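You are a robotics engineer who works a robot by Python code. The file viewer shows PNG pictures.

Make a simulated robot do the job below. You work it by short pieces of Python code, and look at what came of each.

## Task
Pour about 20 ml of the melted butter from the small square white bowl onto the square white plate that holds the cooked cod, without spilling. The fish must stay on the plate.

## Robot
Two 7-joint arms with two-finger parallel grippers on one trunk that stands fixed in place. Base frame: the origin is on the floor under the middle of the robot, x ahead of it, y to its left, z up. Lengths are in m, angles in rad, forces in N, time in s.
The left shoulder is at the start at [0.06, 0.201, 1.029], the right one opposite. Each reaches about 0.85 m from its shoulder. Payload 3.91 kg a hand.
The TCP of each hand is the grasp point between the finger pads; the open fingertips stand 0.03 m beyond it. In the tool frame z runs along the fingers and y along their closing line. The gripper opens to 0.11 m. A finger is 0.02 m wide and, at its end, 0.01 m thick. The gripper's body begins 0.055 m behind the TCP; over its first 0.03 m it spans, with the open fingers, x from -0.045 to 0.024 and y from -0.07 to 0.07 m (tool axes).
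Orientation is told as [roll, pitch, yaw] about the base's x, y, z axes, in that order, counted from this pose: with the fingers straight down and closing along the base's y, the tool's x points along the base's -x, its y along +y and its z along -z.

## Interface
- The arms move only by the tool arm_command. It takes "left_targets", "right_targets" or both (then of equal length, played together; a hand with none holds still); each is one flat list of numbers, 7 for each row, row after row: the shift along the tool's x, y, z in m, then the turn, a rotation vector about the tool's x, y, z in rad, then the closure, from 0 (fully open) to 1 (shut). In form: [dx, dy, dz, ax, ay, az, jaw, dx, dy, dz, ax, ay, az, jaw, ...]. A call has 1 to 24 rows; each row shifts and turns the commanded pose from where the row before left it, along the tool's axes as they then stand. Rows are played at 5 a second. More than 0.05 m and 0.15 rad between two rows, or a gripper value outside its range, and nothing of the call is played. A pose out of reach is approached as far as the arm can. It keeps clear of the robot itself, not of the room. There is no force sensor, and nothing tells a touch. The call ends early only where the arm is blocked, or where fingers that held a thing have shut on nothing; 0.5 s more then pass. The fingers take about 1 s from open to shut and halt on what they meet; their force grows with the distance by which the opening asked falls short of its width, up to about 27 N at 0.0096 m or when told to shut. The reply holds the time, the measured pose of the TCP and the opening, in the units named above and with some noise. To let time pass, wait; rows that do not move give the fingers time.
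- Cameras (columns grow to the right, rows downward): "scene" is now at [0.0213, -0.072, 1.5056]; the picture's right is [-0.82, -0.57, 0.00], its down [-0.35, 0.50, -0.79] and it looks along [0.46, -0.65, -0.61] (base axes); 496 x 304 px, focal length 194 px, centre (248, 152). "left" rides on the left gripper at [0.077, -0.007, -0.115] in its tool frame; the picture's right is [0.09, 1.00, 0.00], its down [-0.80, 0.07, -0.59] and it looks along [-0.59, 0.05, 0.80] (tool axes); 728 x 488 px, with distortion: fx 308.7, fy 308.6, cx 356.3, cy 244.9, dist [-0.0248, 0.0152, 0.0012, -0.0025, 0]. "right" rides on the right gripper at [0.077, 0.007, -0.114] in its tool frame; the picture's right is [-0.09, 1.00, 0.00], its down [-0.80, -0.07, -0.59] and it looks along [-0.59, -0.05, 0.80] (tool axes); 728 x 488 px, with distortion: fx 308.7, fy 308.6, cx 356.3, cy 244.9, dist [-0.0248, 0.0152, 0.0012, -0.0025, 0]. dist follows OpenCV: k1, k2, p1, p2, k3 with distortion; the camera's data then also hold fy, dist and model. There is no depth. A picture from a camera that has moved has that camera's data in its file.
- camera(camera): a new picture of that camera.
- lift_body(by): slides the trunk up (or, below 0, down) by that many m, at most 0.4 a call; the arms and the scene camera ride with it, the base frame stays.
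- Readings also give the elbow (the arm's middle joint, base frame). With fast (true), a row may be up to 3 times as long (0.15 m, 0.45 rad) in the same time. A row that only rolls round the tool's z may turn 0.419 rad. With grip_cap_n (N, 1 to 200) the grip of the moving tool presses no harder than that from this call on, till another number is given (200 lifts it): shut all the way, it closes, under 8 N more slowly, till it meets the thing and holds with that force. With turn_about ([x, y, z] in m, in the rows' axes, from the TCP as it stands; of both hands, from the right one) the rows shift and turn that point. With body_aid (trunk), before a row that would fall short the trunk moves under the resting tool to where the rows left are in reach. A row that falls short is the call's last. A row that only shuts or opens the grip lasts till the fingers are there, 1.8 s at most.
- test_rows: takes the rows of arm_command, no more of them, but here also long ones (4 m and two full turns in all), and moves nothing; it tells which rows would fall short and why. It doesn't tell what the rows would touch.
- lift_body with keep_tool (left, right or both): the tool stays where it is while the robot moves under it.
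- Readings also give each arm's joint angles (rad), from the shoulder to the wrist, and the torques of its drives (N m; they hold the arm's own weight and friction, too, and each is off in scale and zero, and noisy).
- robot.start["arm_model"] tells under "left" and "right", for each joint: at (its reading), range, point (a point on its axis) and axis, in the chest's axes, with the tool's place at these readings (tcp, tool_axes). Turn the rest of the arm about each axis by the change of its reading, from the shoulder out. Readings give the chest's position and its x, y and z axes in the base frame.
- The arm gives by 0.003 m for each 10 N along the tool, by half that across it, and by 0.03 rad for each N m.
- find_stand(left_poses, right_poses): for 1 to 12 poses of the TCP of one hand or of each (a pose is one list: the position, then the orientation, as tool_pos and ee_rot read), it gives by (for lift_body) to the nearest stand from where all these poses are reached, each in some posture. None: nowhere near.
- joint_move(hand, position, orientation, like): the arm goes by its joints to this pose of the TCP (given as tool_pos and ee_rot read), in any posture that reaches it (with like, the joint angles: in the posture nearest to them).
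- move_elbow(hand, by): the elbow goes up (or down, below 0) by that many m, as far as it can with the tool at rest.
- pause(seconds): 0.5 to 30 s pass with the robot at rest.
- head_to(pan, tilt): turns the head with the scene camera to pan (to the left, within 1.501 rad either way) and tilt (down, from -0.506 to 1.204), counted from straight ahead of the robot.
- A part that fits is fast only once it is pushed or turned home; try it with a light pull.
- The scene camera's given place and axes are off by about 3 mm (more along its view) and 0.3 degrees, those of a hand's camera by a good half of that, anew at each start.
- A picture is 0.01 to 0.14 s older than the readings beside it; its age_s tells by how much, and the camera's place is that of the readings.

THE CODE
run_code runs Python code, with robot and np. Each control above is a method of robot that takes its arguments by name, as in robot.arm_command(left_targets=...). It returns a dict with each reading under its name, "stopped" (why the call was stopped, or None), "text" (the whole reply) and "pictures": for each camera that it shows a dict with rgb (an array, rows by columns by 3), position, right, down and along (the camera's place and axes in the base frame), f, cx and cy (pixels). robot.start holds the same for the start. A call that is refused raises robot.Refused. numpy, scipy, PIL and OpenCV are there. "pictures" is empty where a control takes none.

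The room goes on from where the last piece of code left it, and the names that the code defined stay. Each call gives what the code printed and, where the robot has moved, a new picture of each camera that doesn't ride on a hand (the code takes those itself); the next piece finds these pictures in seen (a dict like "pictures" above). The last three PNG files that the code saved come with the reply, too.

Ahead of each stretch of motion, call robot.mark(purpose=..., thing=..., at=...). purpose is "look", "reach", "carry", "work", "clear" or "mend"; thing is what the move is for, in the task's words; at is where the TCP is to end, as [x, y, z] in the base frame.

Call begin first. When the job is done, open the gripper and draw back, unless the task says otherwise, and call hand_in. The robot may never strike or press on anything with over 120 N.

Request:
begin()

```text
The code runs in /workdir/runs/start0.
clock: 0.0
left_tool_pos: [0.3773, -0.0019, 1.2467]
left_ee_rot: [0.0, 0.0, 0.0]
left_finger_gap: 0.1102
left_joint angles: [-0.883, 0.461, -0.117, 1.033, -0.208, 1.892, 0.73]
left_joint torques: [-3.36, -9.57, 0.27, -5.46, 0.18, -0.01, -0.02]
left_elbow: [0.1578, 0.193, 1.3532]
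right_tool_pos: [0.2513, -0.3671, 1.2557]
right_ee_rot: [0.001, 0.002, 0.0]
right_finger_gap: 0.1098
right_joint angles: [0.764, -0.314, 0.429, 1.382, -0.213, 1.916, -0.431]
right_joint torques: [-0.53, -5.79, 1.5, -6.75, 0.0, 0.01, 0.02]
right_elbow: [-0.0125, -0.243, 1.3576]
trunk travel left (down, up): [-0.473, 0.117]
chest position: [0.0011, 0.0004, 1.0284]
chest axes: [[1.0, -0.0004, -0.0009], [0.0004, 1.0, 0.0007], [0.0009, -0.0007, 1.0]]
head pan, tilt: [-0.958, 0.651]
at 0 s; pictures: scene
```

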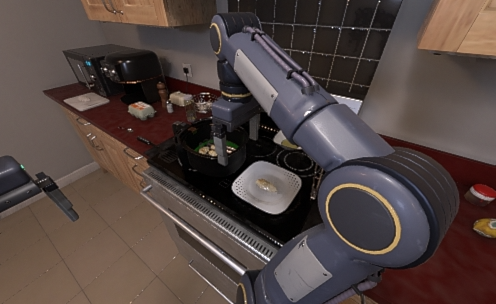

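```python
from PIL import Image
import cv2, json
print({k:v for k,v in robot.start.items() if k not in('pictures','text')})
def save(p,name,s=1):
    im=Image.fromarray(p['rgb']); 
    if s!=1: im=im.resize((int(im.width*s),int(im.height*s)),Image.LANCZOS)
    im.save(name)
P={}
for c in ['scene','left','right']:
    r=robot.camera(camera=c); p=r['pictures'][c]; P[c]=p
    print({k:v for k,v in p.items() if k!='rgb'})
    save(p,c+'.png',3 if c=='scene' else 2)
```

```text
{'stopped': None, 'clock': 0.0, 'left_tool_pos': [0.3773, -0.0019, 1.2467], 'left_ee_rot': [0.0, 0.0, 0.0], 'left_finger_gap': 0.1102, 'left_joint angles': [-0.883, 0.461, -0.117, 1.033, -0.208, 1.892, 0.73], 'left_joint torques': [-3.36, -9.57, 0.27, -5.46, 0.18, -0.01, -0.02], 'left_elbow': [0.1578, 0.193, 1.3532], 'right_tool_pos': [0.2513, -0.3671, 1.2557], 'right_ee_rot': [0.001, 0.002, 0.0], 'right_finger_gap': 0.1098, 'right_joint angles': [0.764, -0.314, 0.429, 1.382, -0.213, 1.916, -0.431], 'right_joint torques': [-0.53, -5.79, 1.5, -6.75, 0.0, 0.01, 0.02], 'right_elbow': [-0.0125, -0.243, 1.3576], 'trunk travel left (down, up)': [-0.473, 0.117], 'chest position': [0.0011, 0.0004, 1.0284], 'chest axes': [[1.0, -0.0004, -0.0009], [0.0004, 1.0, 0.0007], [0.0009, -0.0007, 1.0]], 'head pan, tilt': [-0.958, 0.651], 'arm_model': {'left': {'at': [-0.88261, 0.46094, -0.11641, 1.03271, -0.20752, 1.89194, 0.72955], 'range': [[-2.25147, 2.25147], [-1.46608, 2.05949], [-2.56563, 2.56563], [0.03491, 2.6529], [-2.86234, 2.86234], [-2.00713, 2.00713], [-3.00197, 3.00197]], 'point': [[0.0592, 0.1468, -0.151], [0.059, 0.2021, 0.0001], [0.0876, 0.2006, 0.0974], [0.1542, 0.1971, 0.3244], [0.2248, 0.1339, 0.356], [0.3748, -0.0003, 0.4233], [0.3748, -0.0003, 0.3533]], 'axis': [[-0.0009, 0.3436, 0.9391], [0.7726,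 0.5965, -0.2175], [-0.2817, 0.015, -0.9594], [0.7012, 0.6858, -0.1952], [-0.7068, 0.6325, -0.3168], [0.6668, 0.7452, 0.0003], [-0.0011, 0.0006, 1.0]], 'slides': [False, False, False, False, False, False, False], 'tcp': [0.375, -0.0004, 0.2183], 'tool_axes': [[-1.0, 0.0004, -0.0011], [0.0004, 1.0, -0.0006], [0.0011, -0.0006, -1.0]]}, 'right': {'at': [0.76376, -0.31346, 0.42865, 1.38248, -0.21276, 1.91707, -0.4311], 'range': [[-2.25147, 2.25147], [-1.46608, 2.05949], [-2.56563, 2.56563], [0.03491, 2.6529], [-2.86234, 2.86234], [-2.00713, 2.00713], [-3.00197, 3.00197]], 'point': [[0.0592, -0.1456, -0.1508], [0.059, -0.2007, 0.0004], [0.0364, -0.2134, 0.0984], [-0.0165, -0.243, 0.3271], [0.0687, -0.2822, 0.3611], [0.25, -0.3656, 0.4334], [0.25, -0.3656, 0.3634]], 'axis': [[0.0009, 0.3423, -0.9396], [0.6914, 0.6786, 0.2478], [-0.2236, -0.1252, 0.9666], [0.3432, 0.9181, 0.1983], [0.8542, -0.3929, 0.3405], [0.4179, 0.9085, -0.0002], [0.0009, -0.0007, -1.0]], 'slides': [False, False, False, False, False, False, False], 'tcp': [0.2502, -0.3657, 0.2284], 'tool_axes': [[-1.0, 0.0001, -0.0009], [0.0001, 1.0, -0.0007], [0.0009, -0.0007, -1.0]]}}}
{'position': array([ 0.0213, -0.072 ,  1.5056]), 'right': array([-8.183e-01, -5.748e-01,  4.000e-04]), 'down': array([-0.3493,  0.4968, -0.7945]), 'along': array([ 0.4565, -0.6502, -0.6073]), 'f': 194.3, 'cx': 248.0, 'cy': 152.0, 'age_s': 0.132}
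{'position': array([ 0.2999, -0.0108,  1.3609]), 'right': array([-8.730e-02,  9.962e-01, -1.000e-04]), 'down': array([0.8017, 0.0703, 0.5936]), 'along': array([ 0.5913,  0.0518, -0.8048]), 'f': 308.7, 'cx': 356.3, 'cy': 244.9, 'fy': 308.6, 'dist': array([-0.0248,  0.0152,  0.0012, -0.0025,  0.    ]), 'model': 'radial', 'age_s': 0.108}
{'position': array([ 0.1739, -0.3599,  1.3706]), 'right': array([0.0882, 0.9961, 0.0018]), 'down': array([ 0.8013, -0.0721,  0.5939]), 'along': array([ 0.5918, -0.0509, -0.8045]), 'f': 308.7, 'cx': 356.3, 'cy': 244.9, 'fy': 308.6, 'dist': array([-0.0248,  0.0152,  0.0012, -0.0025,  0.    ]), 'model': 'radial', 'age_s': 0.119}
at 0 s; pictures: scene.png, left.png, right.png
```

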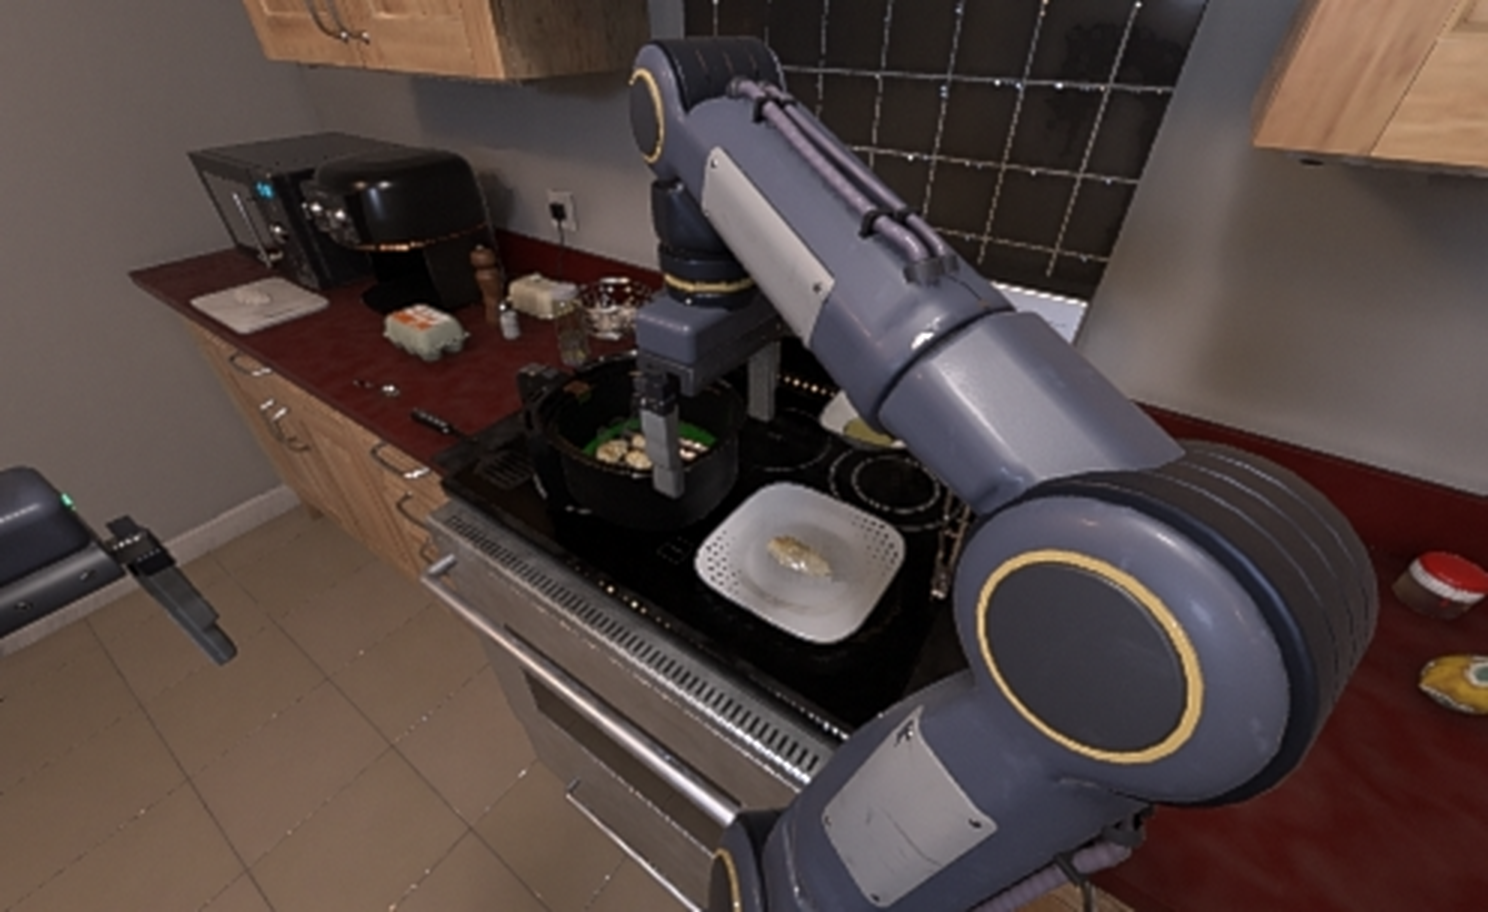

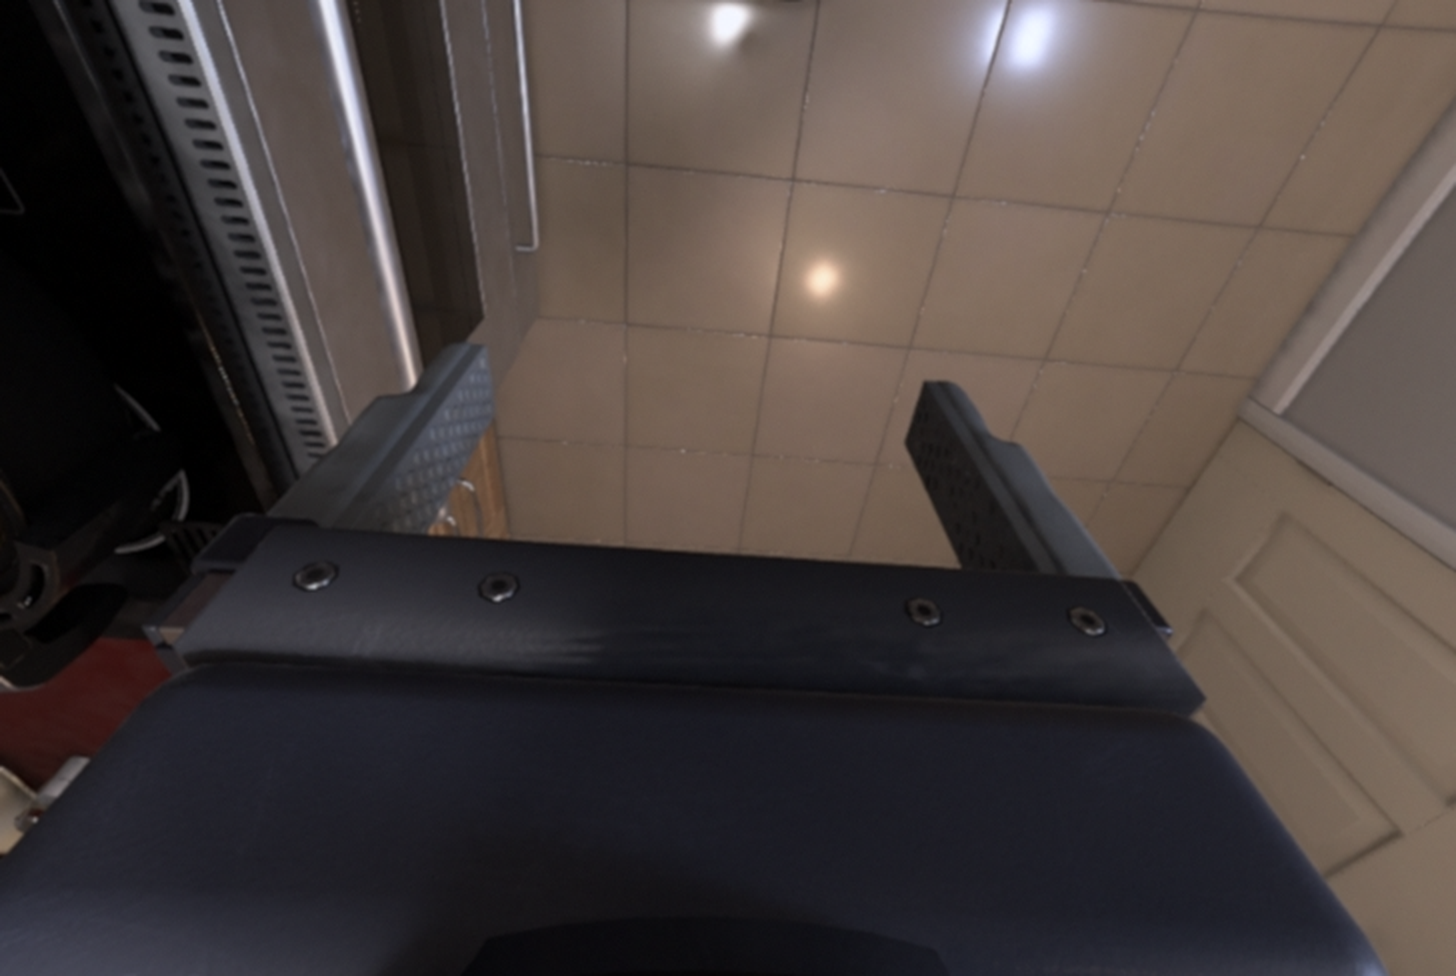

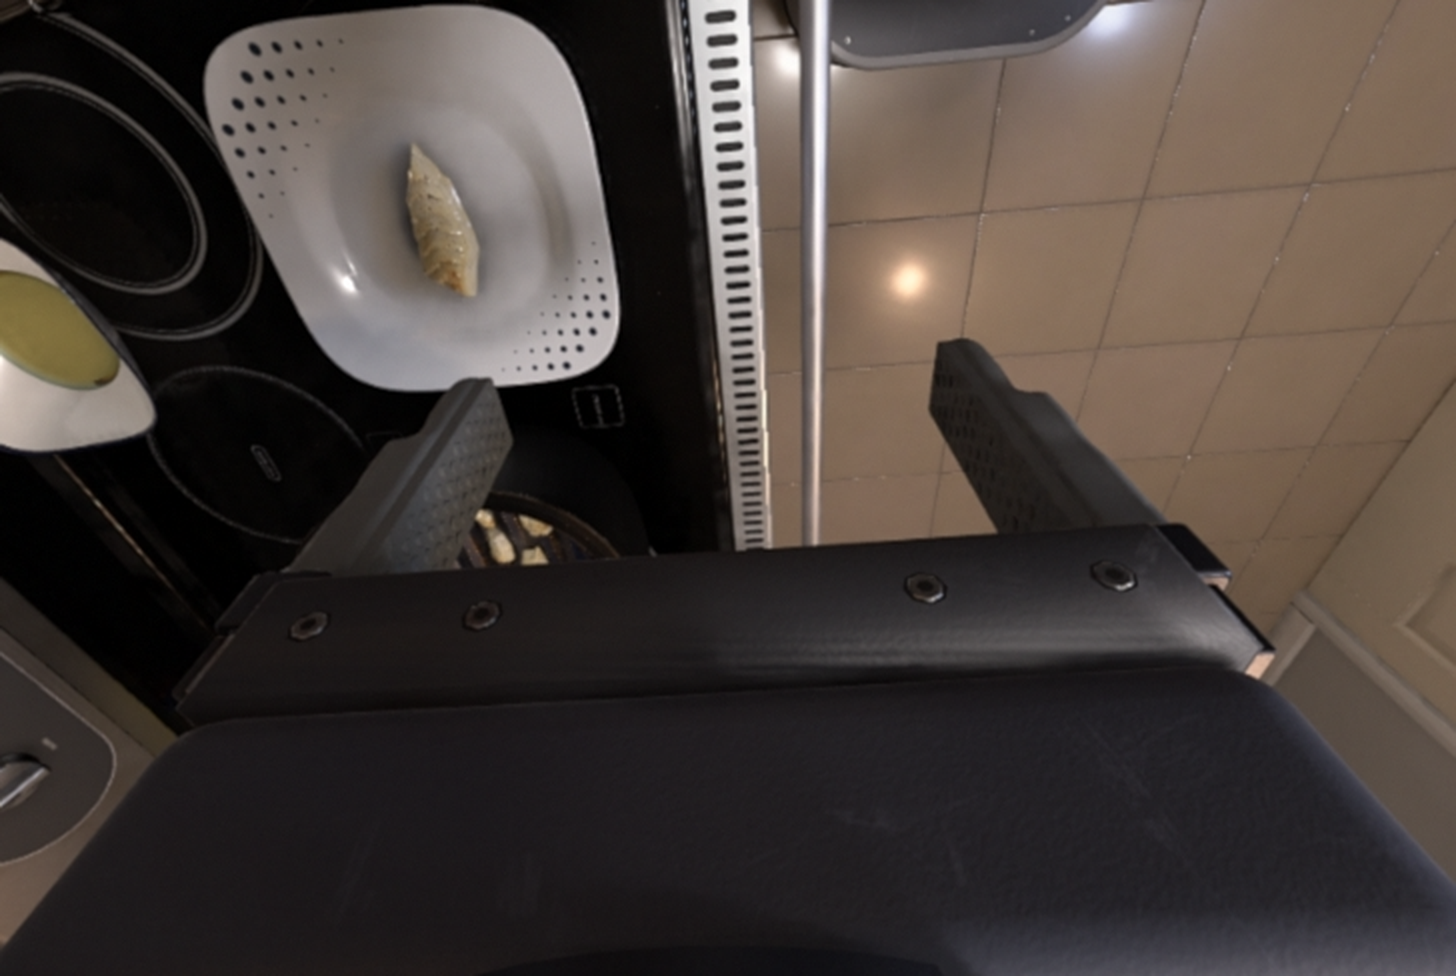

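```python
from scipy.spatial.transform import Rotation as Rot
def Kd(p):
    K=np.array([[p['f'],0,p['cx']],[0,p.get('fy',p['f']),p['cy']],[0,0,1.]])
    return K,np.array(p.get('dist',np.zeros(5)),float)
def Rc(p): return np.array([p['right'],p['down'],p['along']],float).T
def ray(p,u,v):
    K,d=Kd(p)
    x=cv2.undistortPoints(np.array([[[u,v]]],float),K,d)[0,0]
    r=Rc(p)@np.array([x[0],x[1],1]); return np.array(p['position'],float),r/np.linalg.norm(r)
def onz(p,u,v,z):
    o,r=ray(p,u,v); return o+r*(z-o[2])/r[2]
def proj(p,X):
    X=np.atleast_2d(X); K,d=Kd(p)
    c=(X-p['position'])@Rc(p)
    return cv2.projectPoints(c.astype(float),np.zeros(3),np.zeros(3),K,d)[0][:,0]
def tri(obs):
    A=np.zeros((3,3));b=np.zeros(3);rs=[]
    for p,u,v in obs:
        o,r=ray(p,u,v);M=np.eye(3)-np.outer(r,r);A+=M;b+=M@o;rs.append((o,M))
    X=np.linalg.solve(A,b);return X,[round(float(np.linalg.norm(M@(X-o))),4) for o,M in rs]
def crop(p,x0,y0,x1,y1,s,name,gamma=1):
    a=p['rgb'][y0:y1,x0:x1]
    if gamma!=1: a=(255*(a/255.)**gamma).astype(np.uint8)
    im=Image.fromarray(a).resize(((x1-x0)*s,(y1-y0)*s),Image.BICUBIC); im.save(name)
np.set_printoptions(precision=4,suppress=True)
S0=P['scene'];R0=P['right']
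print('fish tip',tri([(S0,831/3,575/3),(R0,414/2,145/2)]))
print('fish end',tri([(S0,768/3,545/3),(R0,470/2,295/2)]))
print('bowl corner',tri([(S0,820/3,420/3),(R0,152/2,425/2)]))
print('square mark',tri([(S0,675/3,550/3),(R0,598/2,406/2)]))
crop(S0,215,110,335,225,10,'a.png',0.7)
crop(R0,0,0,330,300,4,'b.png',0.7)
```

```text
fish tip (array([ 0.2144, -0.5478,  0.9319]), [0.0039, 0.0039])
fish end (array([ 0.3104, -0.545 ,  0.9306]), [0.0026, 0.0026])
bowl corner (array([ 0.3642, -0.7771,  0.9869]), [0.0032, 0.0032])
square mark (array([ 0.4175, -0.4757,  0.9144]), [0.003, 0.003])
at 0 s; pictures: a.png, b.png
```

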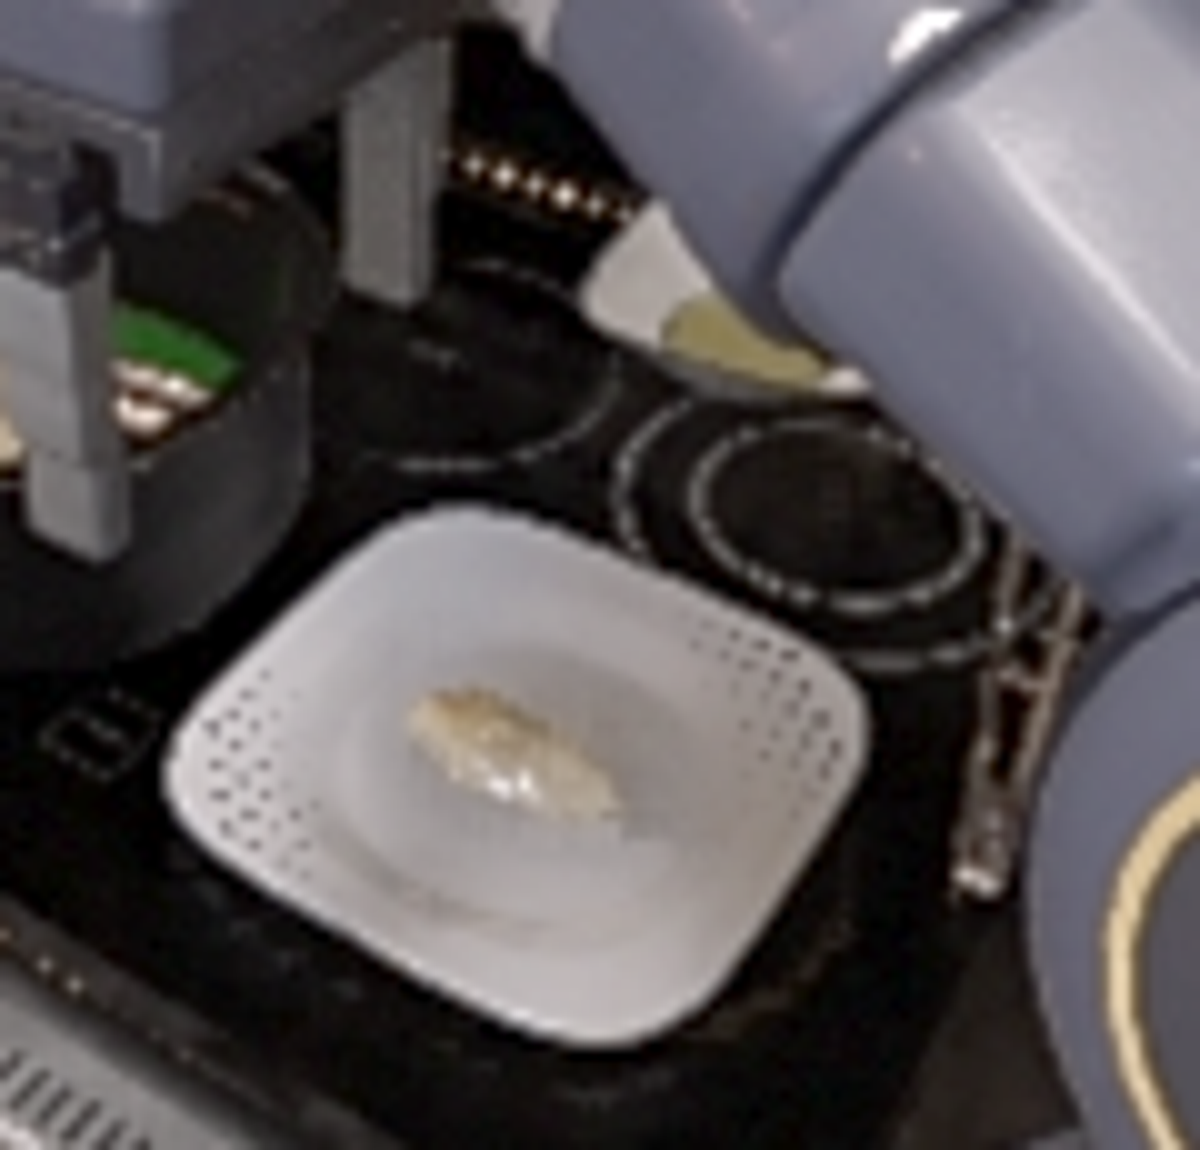

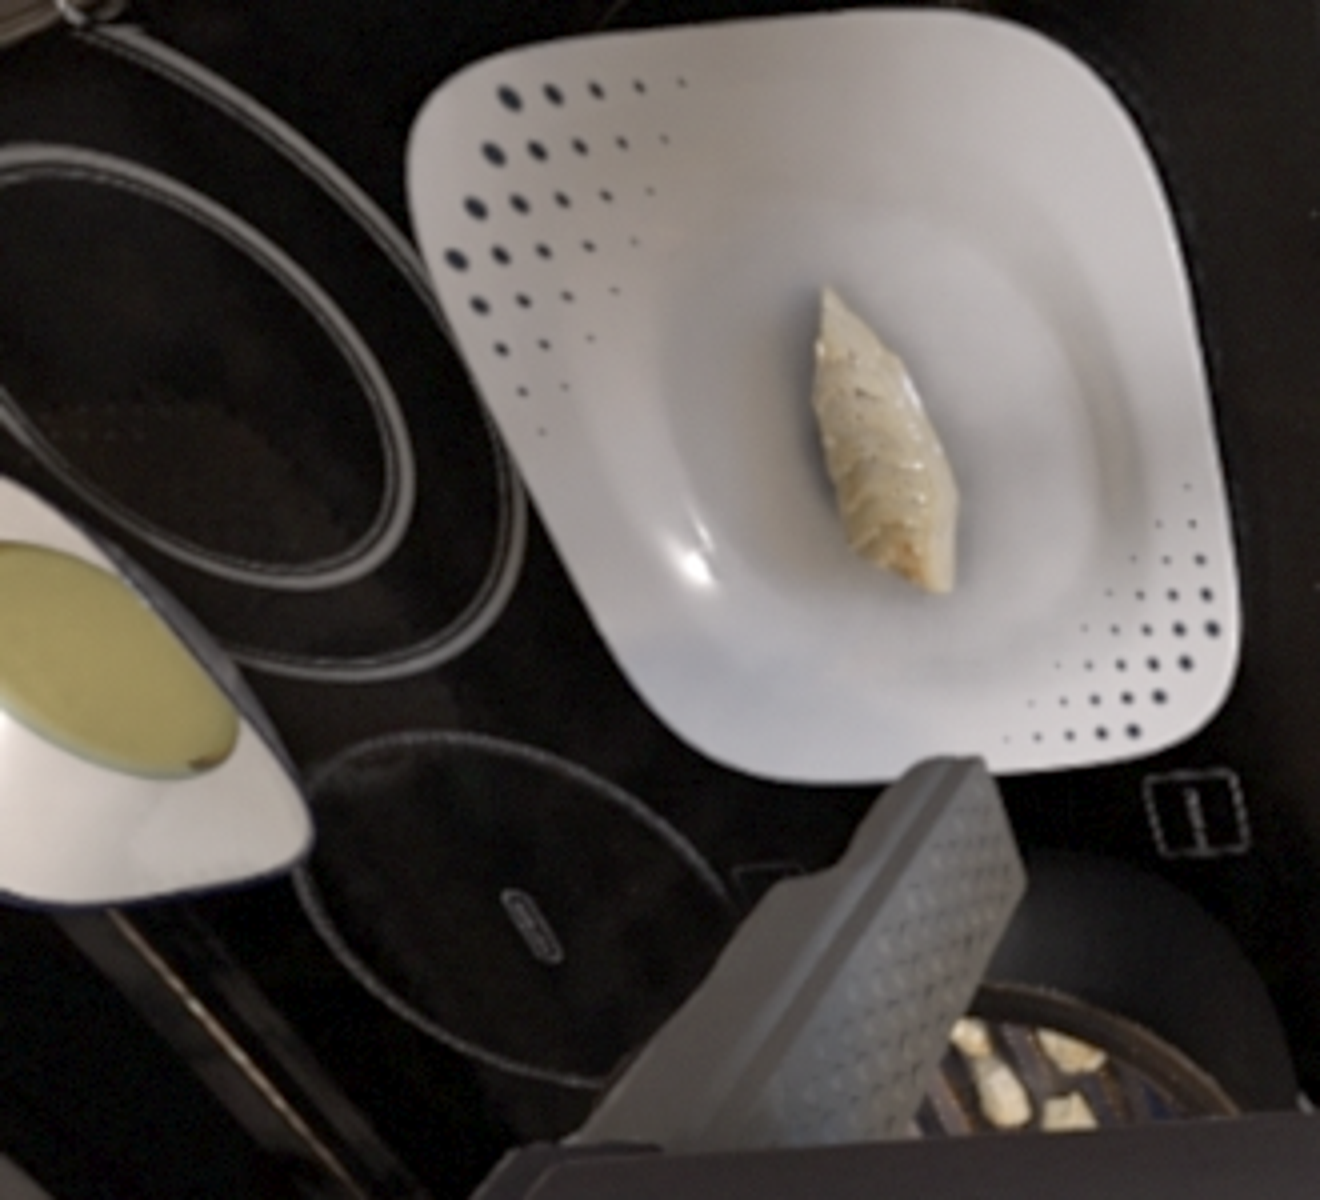

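```python
R_0=np.diag([-1.,1,-1])
def rpy2R(rpy): return Rot.from_euler('xyz',rpy).as_matrix()@R_0
def R2rpy(R): return Rot.from_matrix(R@R_0.T).as_euler('xyz')
cur={'p':np.array([0.2513,-0.3671,1.2557]),'R':rpy2R([0,0,0]),'j':0.0}
def rows_from(poses,p0=None,R0_=None):
    p=cur['p'] if p0 is None else p0;R=cur['R'] if R0_ is None else R0_;rows=[]
    for (q,Q,j) in poses:
        rows.append(list(R.T@(q-p))+list(Rot.from_matrix(R.T@Q).as_rotvec())+[j]);p,R=q,Q
    return np.array(rows)
def ease(n):
    t=np.arange(1,n+1)/n; return t*t*(3-2*t)
def line(p1,R1,j1,n,start=None,s=None):
    p0,Ra,j0=(cur['p'],cur['R'],cur['j']) if start is None else start
    rv=Rot.from_matrix(Ra.T@R1).as_rotvec()
    return [(p0+(np.array(p1)-p0)*t,Ra@Rot.from_rotvec(rv*t).as_matrix(),float(j0+(j1-j0)*t)) for t in (ease(n) if s is None else s)]
def show(r):
    print({k:r[k] for k in r if k.startswith('right') or k in('stopped','clock','chest position')})
def play(poses,**kw):
    global last
    rows=rows_from(poses)
    r=robot.arm_command(right_targets=[float(x) for x in rows.ravel()],**kw)
    cur['p'],cur['R'],cur['j']=poses[-1]; last=r; show(r)
    print('cmd',cur['p'],R2rpy(cur['R']))
    return r
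def test(poses):
    r=robot.test_rows(right_targets=[float(x) for x in rows_from(poses).ravel()]);print(r['text']);return r
for y in (-0.65,-0.7,-0.75):
    for uv in [(1255/3,145/3),(500/3,80/3)]:
        o,d=ray(S0,*uv);print(o+d*(y-o[1])/d[1])
for uv in [(0,120),(40,152),(78,205),(40,223),(10,226)]: print(uv,onz(R0,*uv,0.975))
test([(np.array([0.29,-0.64,1.16]),rpy2R([-0.5,0,0]),0.),(np.array([0.30,-0.72,1.08]),rpy2R([-0.5,0,0]),0.),(np.array([0.30,-0.79,0.97]),rpy2R([-0.5,0,0]),0.)])
```

```text
[-0.009 -0.65   1.431]
[ 0.8323 -0.65    1.4304]
[-0.0117 -0.7     1.4246]
[ 0.9025 -0.7     1.4239]
[-0.0143 -0.75    1.4181]
[ 0.9726 -0.75    1.4174]
(0, 120) [ 0.2363 -0.8002  0.975 ]
(40, 152) [ 0.2773 -0.7813  0.975 ]
(78, 205) [ 0.356  -0.7818  0.975 ]
(40, 223) [ 0.3803 -0.8573  0.975 ]
(10, 226) [ 0.3814 -0.9049  0.975 ]
every row is in reach
at 0 s; pictures: scene
```

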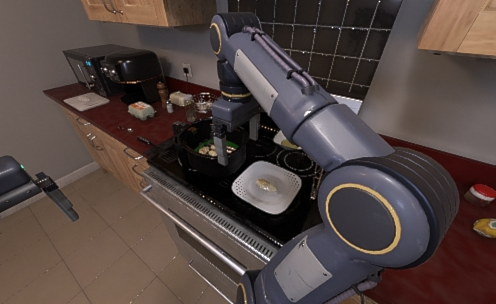

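```python
robot.mark(purpose='reach',thing='small square white bowl of melted butter',at=[0.30,-0.66,1.14])
play(line([0.30,-0.66,1.14],rpy2R([-0.5,0,0]),0.35,12))
R1=robot.camera(camera='right')['pictures']['right'];S1=robot.camera(camera='scene')['pictures']['scene']
save(R1,'a.png',2);save(S1,'b.png',3)
```

```text
{'stopped': None, 'clock': 3.8, 'right_tool_pos': [0.299, -0.6585, 1.1409], 'right_ee_rot': [-0.502, 0.003, 0.0], 'right_finger_gap': 0.071, 'right_joint angles': [0.887, 0.089, 0.119, 1.285, -0.637, 1.178, -0.703], 'right_joint torques': [-1.54, -15.29, 1.64, -7.28, -0.22, -0.56, 0.0], 'right_elbow': [0.0788, -0.3377, 1.3381], "right joints allow a turn about the tool's z of": [3.665, -2.269], 'chest position': [0.0013, -0.0001, 1.0284]}
cmd [ 0.3  -0.66  1.14] [-0.5  0.   0. ]
at 4 s; pictures: scene, a.png, b.png
```

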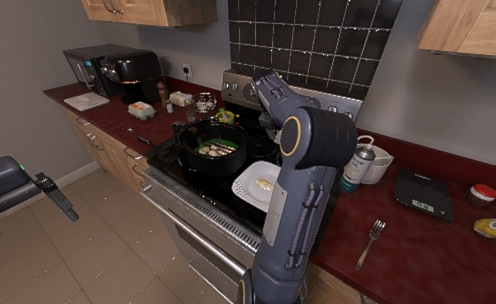

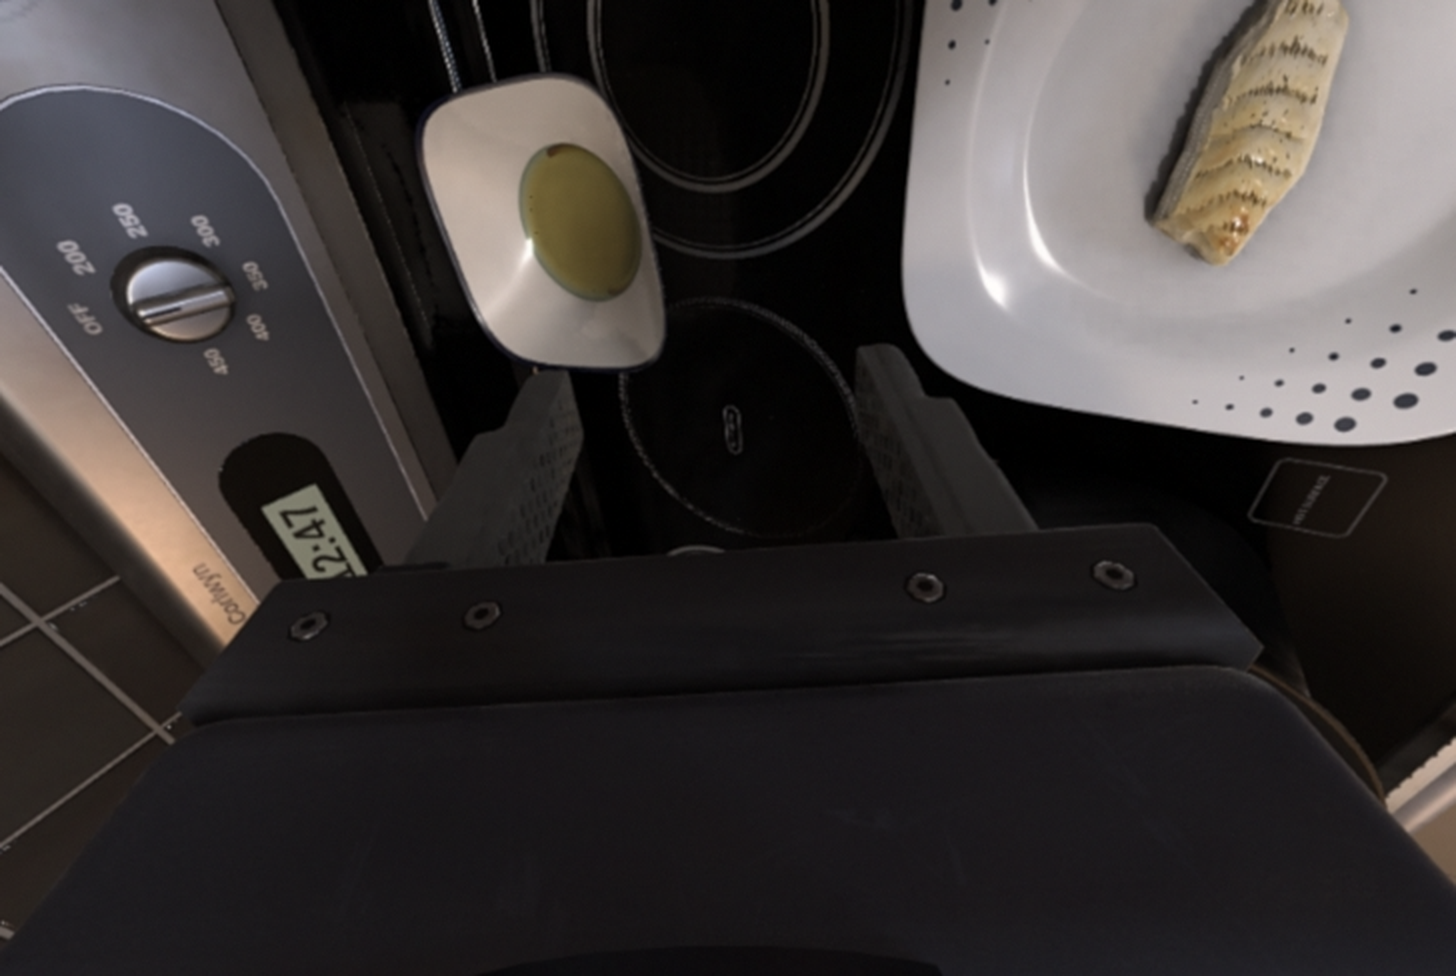

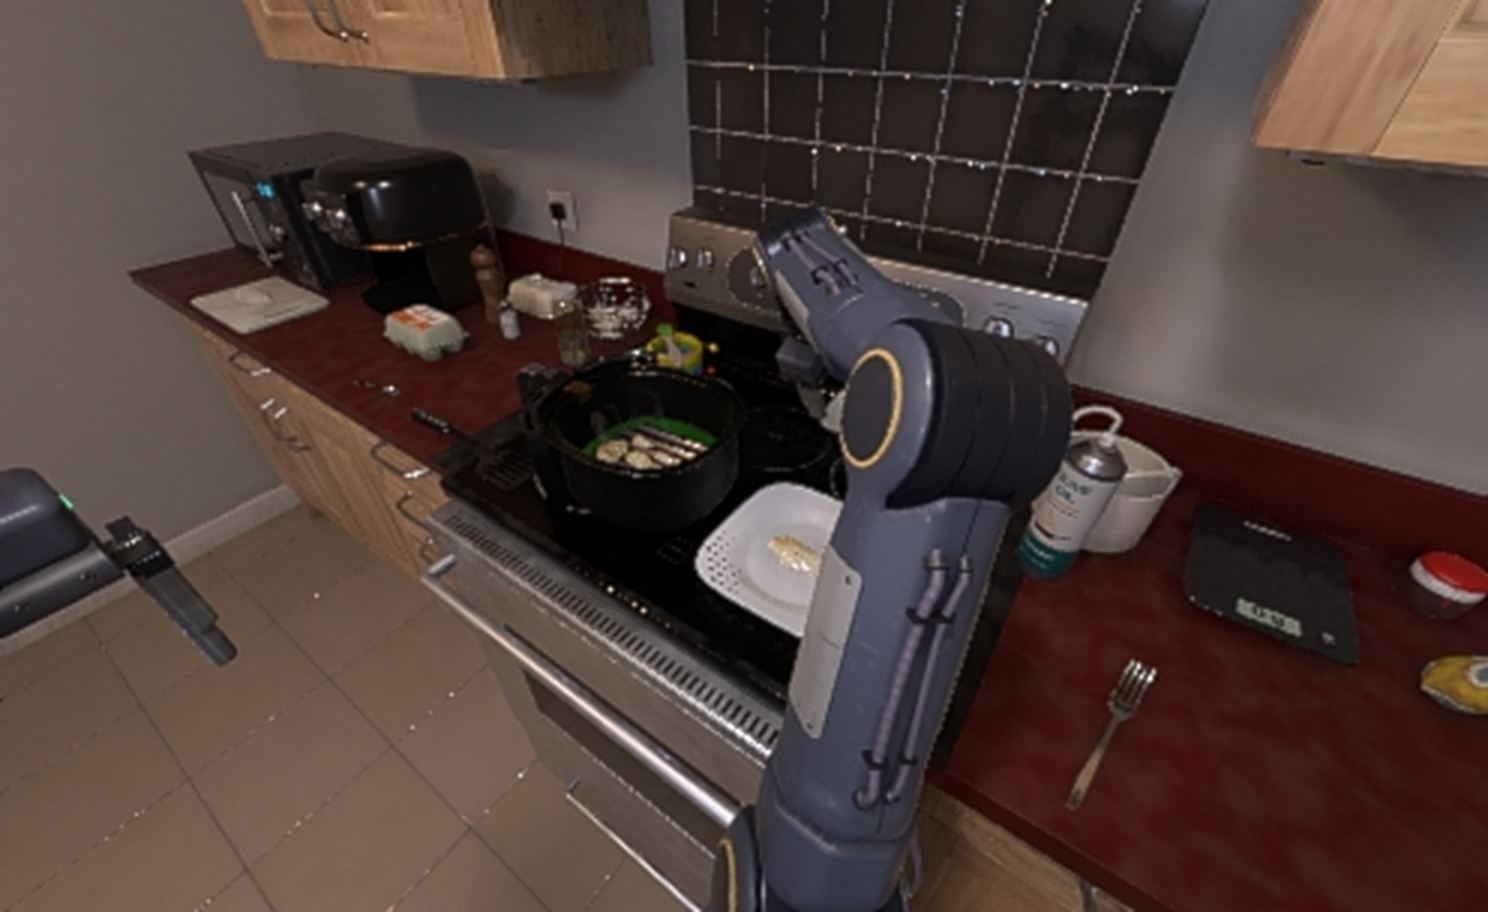

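```python
crop(R1,195,20,350,200,7,'a.png',0.6)
crop(R0,0,105,100,240,9,'b.png',0.6)
print({k:v for k,v in R1.items() if k!='rgb'})
print('square mark',tri([(R1,1318/2,497/2),(R0,1197/4,812/4)]))
print('warm',tri([(R1,733/2,429/2),(R0,533/4,925/4)]))
print('dot',tri([(R1,1345/2,424/2),(R0,1133/4,731/4)]))
print('dot',tri([(R1,1406/2,401/2),(R0,1159/4,696/4)]))
```

```text
{'position': array([ 0.2212, -0.5973,  1.2379]), 'right': array([ 0.0875,  0.8738, -0.4782]), 'down': array([0.8027, 0.2223, 0.5533]), 'along': array([ 0.5898, -0.4323, -0.6821]), 'f': 308.7, 'cx': 356.3, 'cy': 244.9, 'fy': 308.6, 'dist': array([-0.0248,  0.0152,  0.0012, -0.0025,  0.    ]), 'model': 'radial', 'age_s': 0.108}
square mark (array([ 0.4117, -0.4748,  0.9183]), [0.0004, 0.0004])
warm (array([ 0.4414, -0.7793,  0.9165]), [0.0007, 0.0007])
dot (array([ 0.3652, -0.4873,  0.9374]), [0.0003, 0.0003])
dot (array([ 0.3529, -0.4748,  0.9363]), [0.0001, 0.0001])
at 4 s; pictures: a.png, b.png
```

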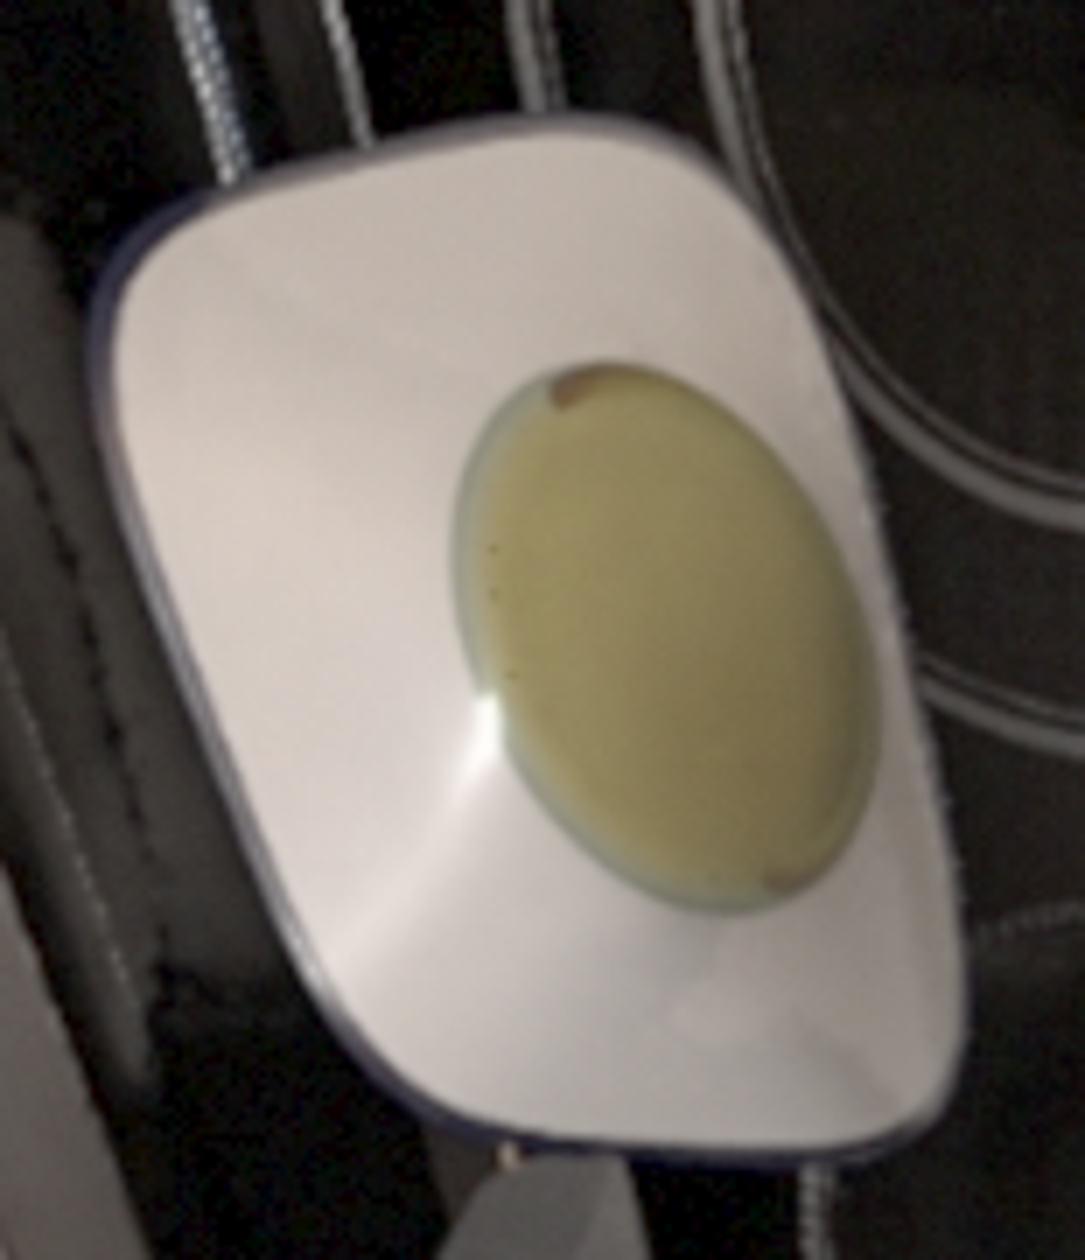

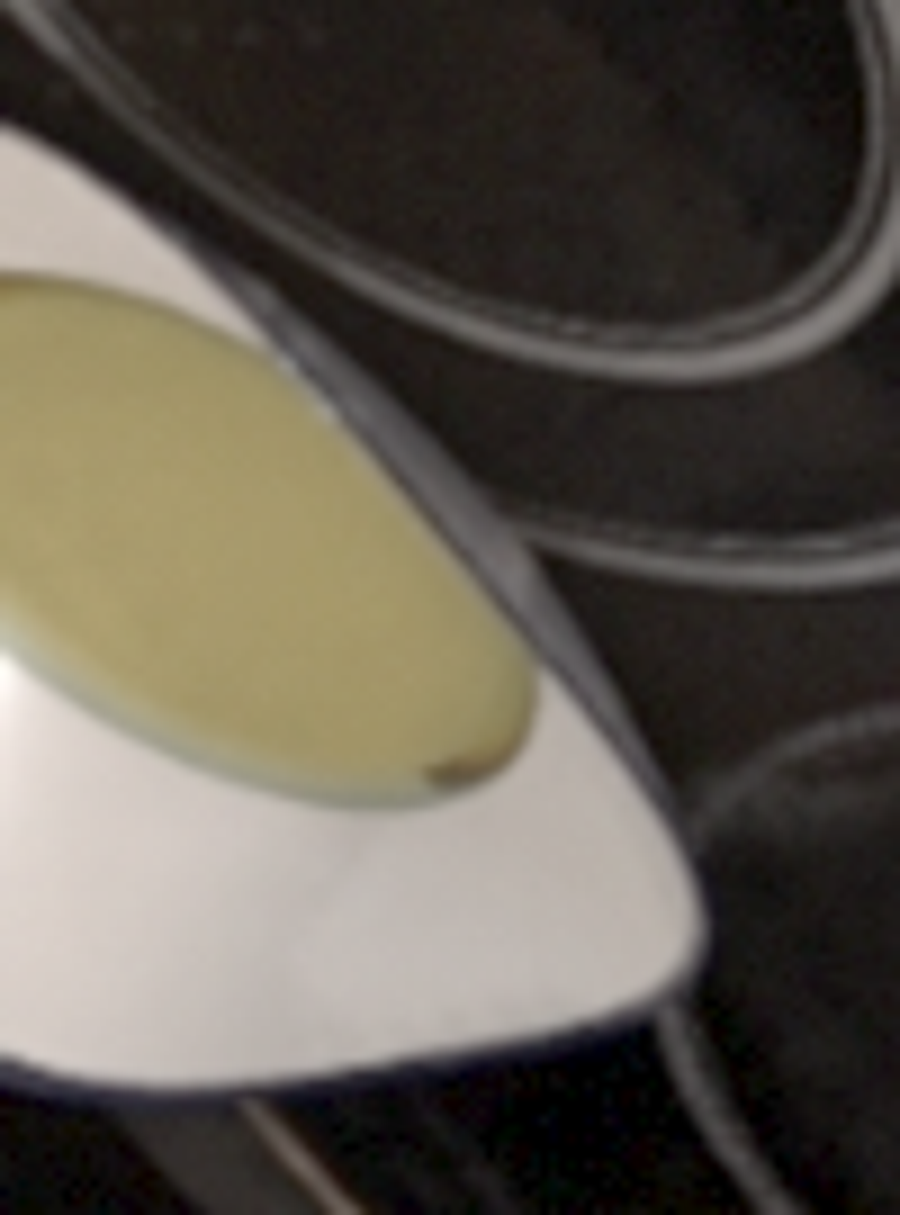

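```python
from scipy import ndimage as ndi
from scipy.optimize import least_squares
def up(p,box,s=6):
    x0,y0,x1,y1=box
    return cv2.resize(p['rgb'][y0:y1,x0:x1].astype(np.float32),None,fx=s,fy=s,interpolation=cv2.INTER_CUBIC)
def manual(pts,x0,y0,s): return (np.array(pts,float)+.5)/s-.5+[x0,y0]
rim1=manual([(560,133),(450,148),(350,175),(240,205),(160,250),(120,310),(113,400),(135,520),(175,620),(225,740),(280,880),(340,990),(420,1085),(520,1128),(650,1143),(800,1145),(900,1128),(950,1070),(963,980),(945,850),(905,640),(860,450),(815,320),(750,220),(670,155)],195,20,7)
rim0=manual([(0,122),(100,180),(200,268),(300,385),(400,505),(500,620),(600,745),(680,860),(697,930),(660,985),(550,1025),(400,1058),(250,1082),(130,1085),(20,1062)],0,105,9)
liq1=manual([(610,360),(530,383),(470,450),(449,550),(465,650),(520,775),(590,860),(660,903),(730,914),(800,892),(855,825),(880,720),(865,610),(820,510),(750,425),(680,375)],195,20,7)
liq0=manual([(0,272),(100,282),(200,315),(270,355),(537,690),(520,755),(460,795),(370,810),(250,792),(130,742),(40,680)],0,105,9)
def sq_r(th,a,n): return a/(np.abs(np.cos(th))**n+np.abs(np.sin(th))**n)**(1/n)
def res_sq(x,obs):
    cx,cy,z,a,n,ph=x;out=[]
    for p,pts in obs:
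        X=np.array([onz(p,u,v,z) for u,v in pts]);d=X[:,:2]-[cx,cy]
        out+=list(np.hypot(*d.T)-sq_r(np.arctan2(d[:,1],d[:,0])-ph,a,n))
    return np.array(out)*1000
f=least_squares(res_sq,[.3,-.84,.97,.065,4,0],args=([(R1,rim1),(R0,rim0)],),x_scale=[.01,.01,.01,.01,1,.1]);print(f.x,f.fun.round(1));rimx=f.x
f=least_squares(res_sq,[.3,-.84,.94,.04,2.1,0],args=([(R1,liq1),(R0,liq0)],),x_scale=[.01,.01,.01,.01,1,.1]);print(f.x,f.fun.round(1));liqx=f.x
def topview(p,z,c,half,name,res=0.0002,gamma=.7):
    g=np.arange(-half,half,res);X,Y=np.meshgrid(c[0]+g,c[1]-g)
    uv=proj(p,np.c_[X.ravel(),Y.ravel(),np.full(X.size,z)]).reshape(len(g),len(g),2).astype(np.float32)
    a=cv2.remap(p['rgb'],uv[...,0],uv[...,1],cv2.INTER_CUBIC)
    Image.fromarray((255*(a/255.)**gamma).astype(np.uint8)).save(name)
topview(R1,rimx[2],rimx[:2],0.1,'a.png')
```

```text
[ 0.3063 -0.8659  0.9674  0.0762  4.1026  0.103 ] [-0.5 -0.2 -0.3 -0.1 -0.6 -0.4  0.2  2.2  1.   0.1  0.3 -2.1 -2.1 -1.3
 -0.4 -1.  -0.5 -0.5 -0.1 -0.   1.1  1.2  0.9 -0.4 -0.7  1.   1.4  0.7
 -1.  -1.5 -1.  -1.2  0.3  1.   0.8  0.4  1.   0.9  0.7  0.8]
[ 0.306  -0.8658  0.9341  0.0456  2.0918  0.151 ] [ 0.3 -0.1 -0.1  0.2 -0.3 -0.7 -0.3 -0.2 -0.4 -1.  -1.4 -0.1  0.7  0.2
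 -0.1  0.4 -0.6 -0.1  0.3 -0.3  0.4  0.9  0.5  0.5  0.7  0.8 -0.1]
at 4 s; pictures: a.png
```

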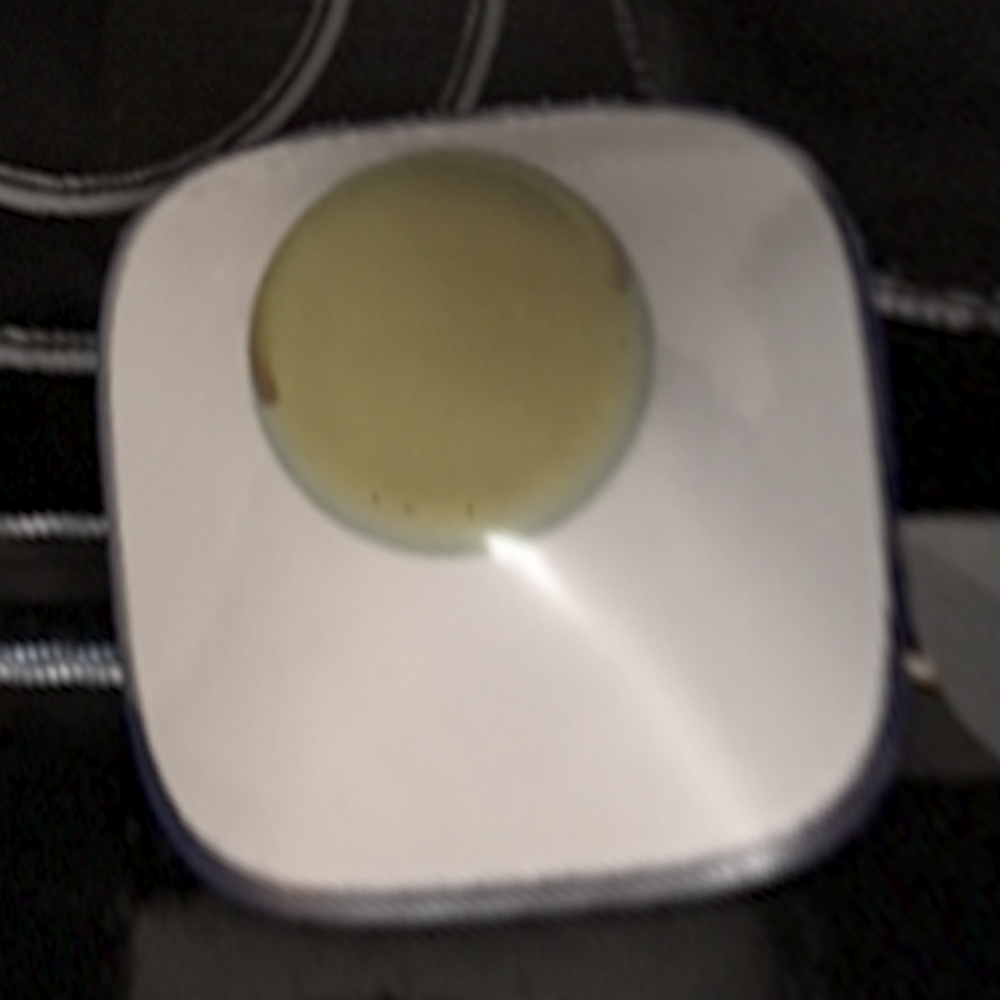

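```python
yaw=0.103;Rg=rpy2R([-0.69,0,yaw])
nrm=np.array([-np.sin(yaw),np.cos(yaw),0])
rim_mid=np.array([0.3062,-0.8658,0.970])+0.0785*nrm
pre=rim_mid-0.055*Rg[:,2]
print(rim_mid,pre)
robot.mark(purpose='reach',thing='small square white bowl of melted butter',at=[float(x) for x in rim_mid])
play(line(pre,Rg,0.68,8))
robot_pics=[robot.camera(camera='right')['pictures']['right'] for i in range(4)]
def avg(ps):
    q=dict(ps[-1]);q['rgb']=np.mean([p['rgb'] for p in ps],0).round().astype(np.uint8)
    for k in('position','right','down','along'): q[k]=np.mean([p[k] for p in ps],0)
    return q
for p in robot_pics: print(p['position'],p['along'])
R2=avg(robot_pics[1:]);save(R2,'a.png',2)
```

```text
[ 0.2981 -0.7877  0.97  ] [ 0.2945 -0.7529  1.0124]
{'stopped': None, 'clock': 6.6, 'right_tool_pos': [0.2945, -0.7531, 1.0137], 'right_ee_rot': [-0.687, 0.003, 0.104], 'right_finger_gap': 0.0338, 'right_joint angles': [1.045, 0.3, 0.056, 1.412, -0.829, 0.614, -0.628], 'right_joint torques': [-2.18, -18.42, 1.68, -7.51, -0.28, -0.44, 0.01], 'right_elbow': [0.1093, -0.3959, 1.3035], "right joints allow a turn about the tool's z of": [4.887, -2.443], 'chest position': [0.002, -0.0005, 1.0296]}
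cmd [ 0.2945 -0.7529  1.0124] [-0.69   0.     0.103]
[ 0.2093 -0.6818  1.0978] [ 0.6447 -0.486  -0.59  ]
[ 0.2093 -0.6818  1.0978] [ 0.6447 -0.486  -0.59  ]
[ 0.2093 -0.6818  1.0978] [ 0.6447 -0.486  -0.59  ]
[ 0.2093 -0.6818  1.0978] [ 0.6447 -0.486  -0.59  ]
at 7 s; pictures: scene, a.png
```

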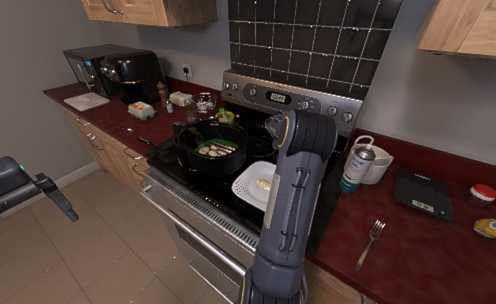

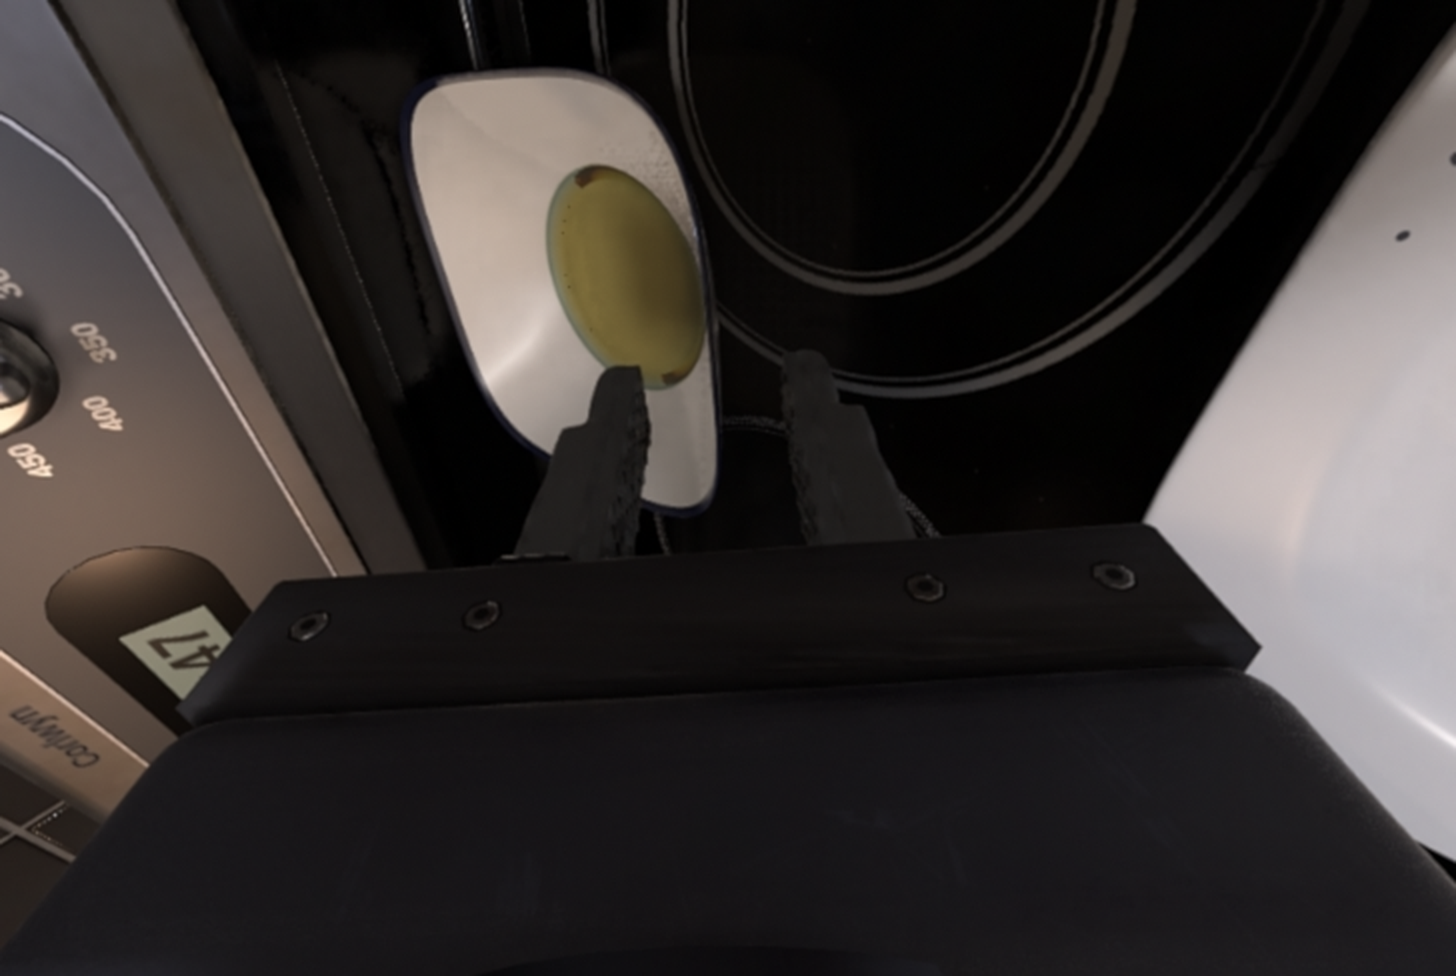

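```python
crop(R2,190,25,380,265,6,'a.png',0.6)
crop(R2,260,70,370,205,10,'b.png',0.7)
```

```text
at 7 s; pictures: a.png, b.png
```

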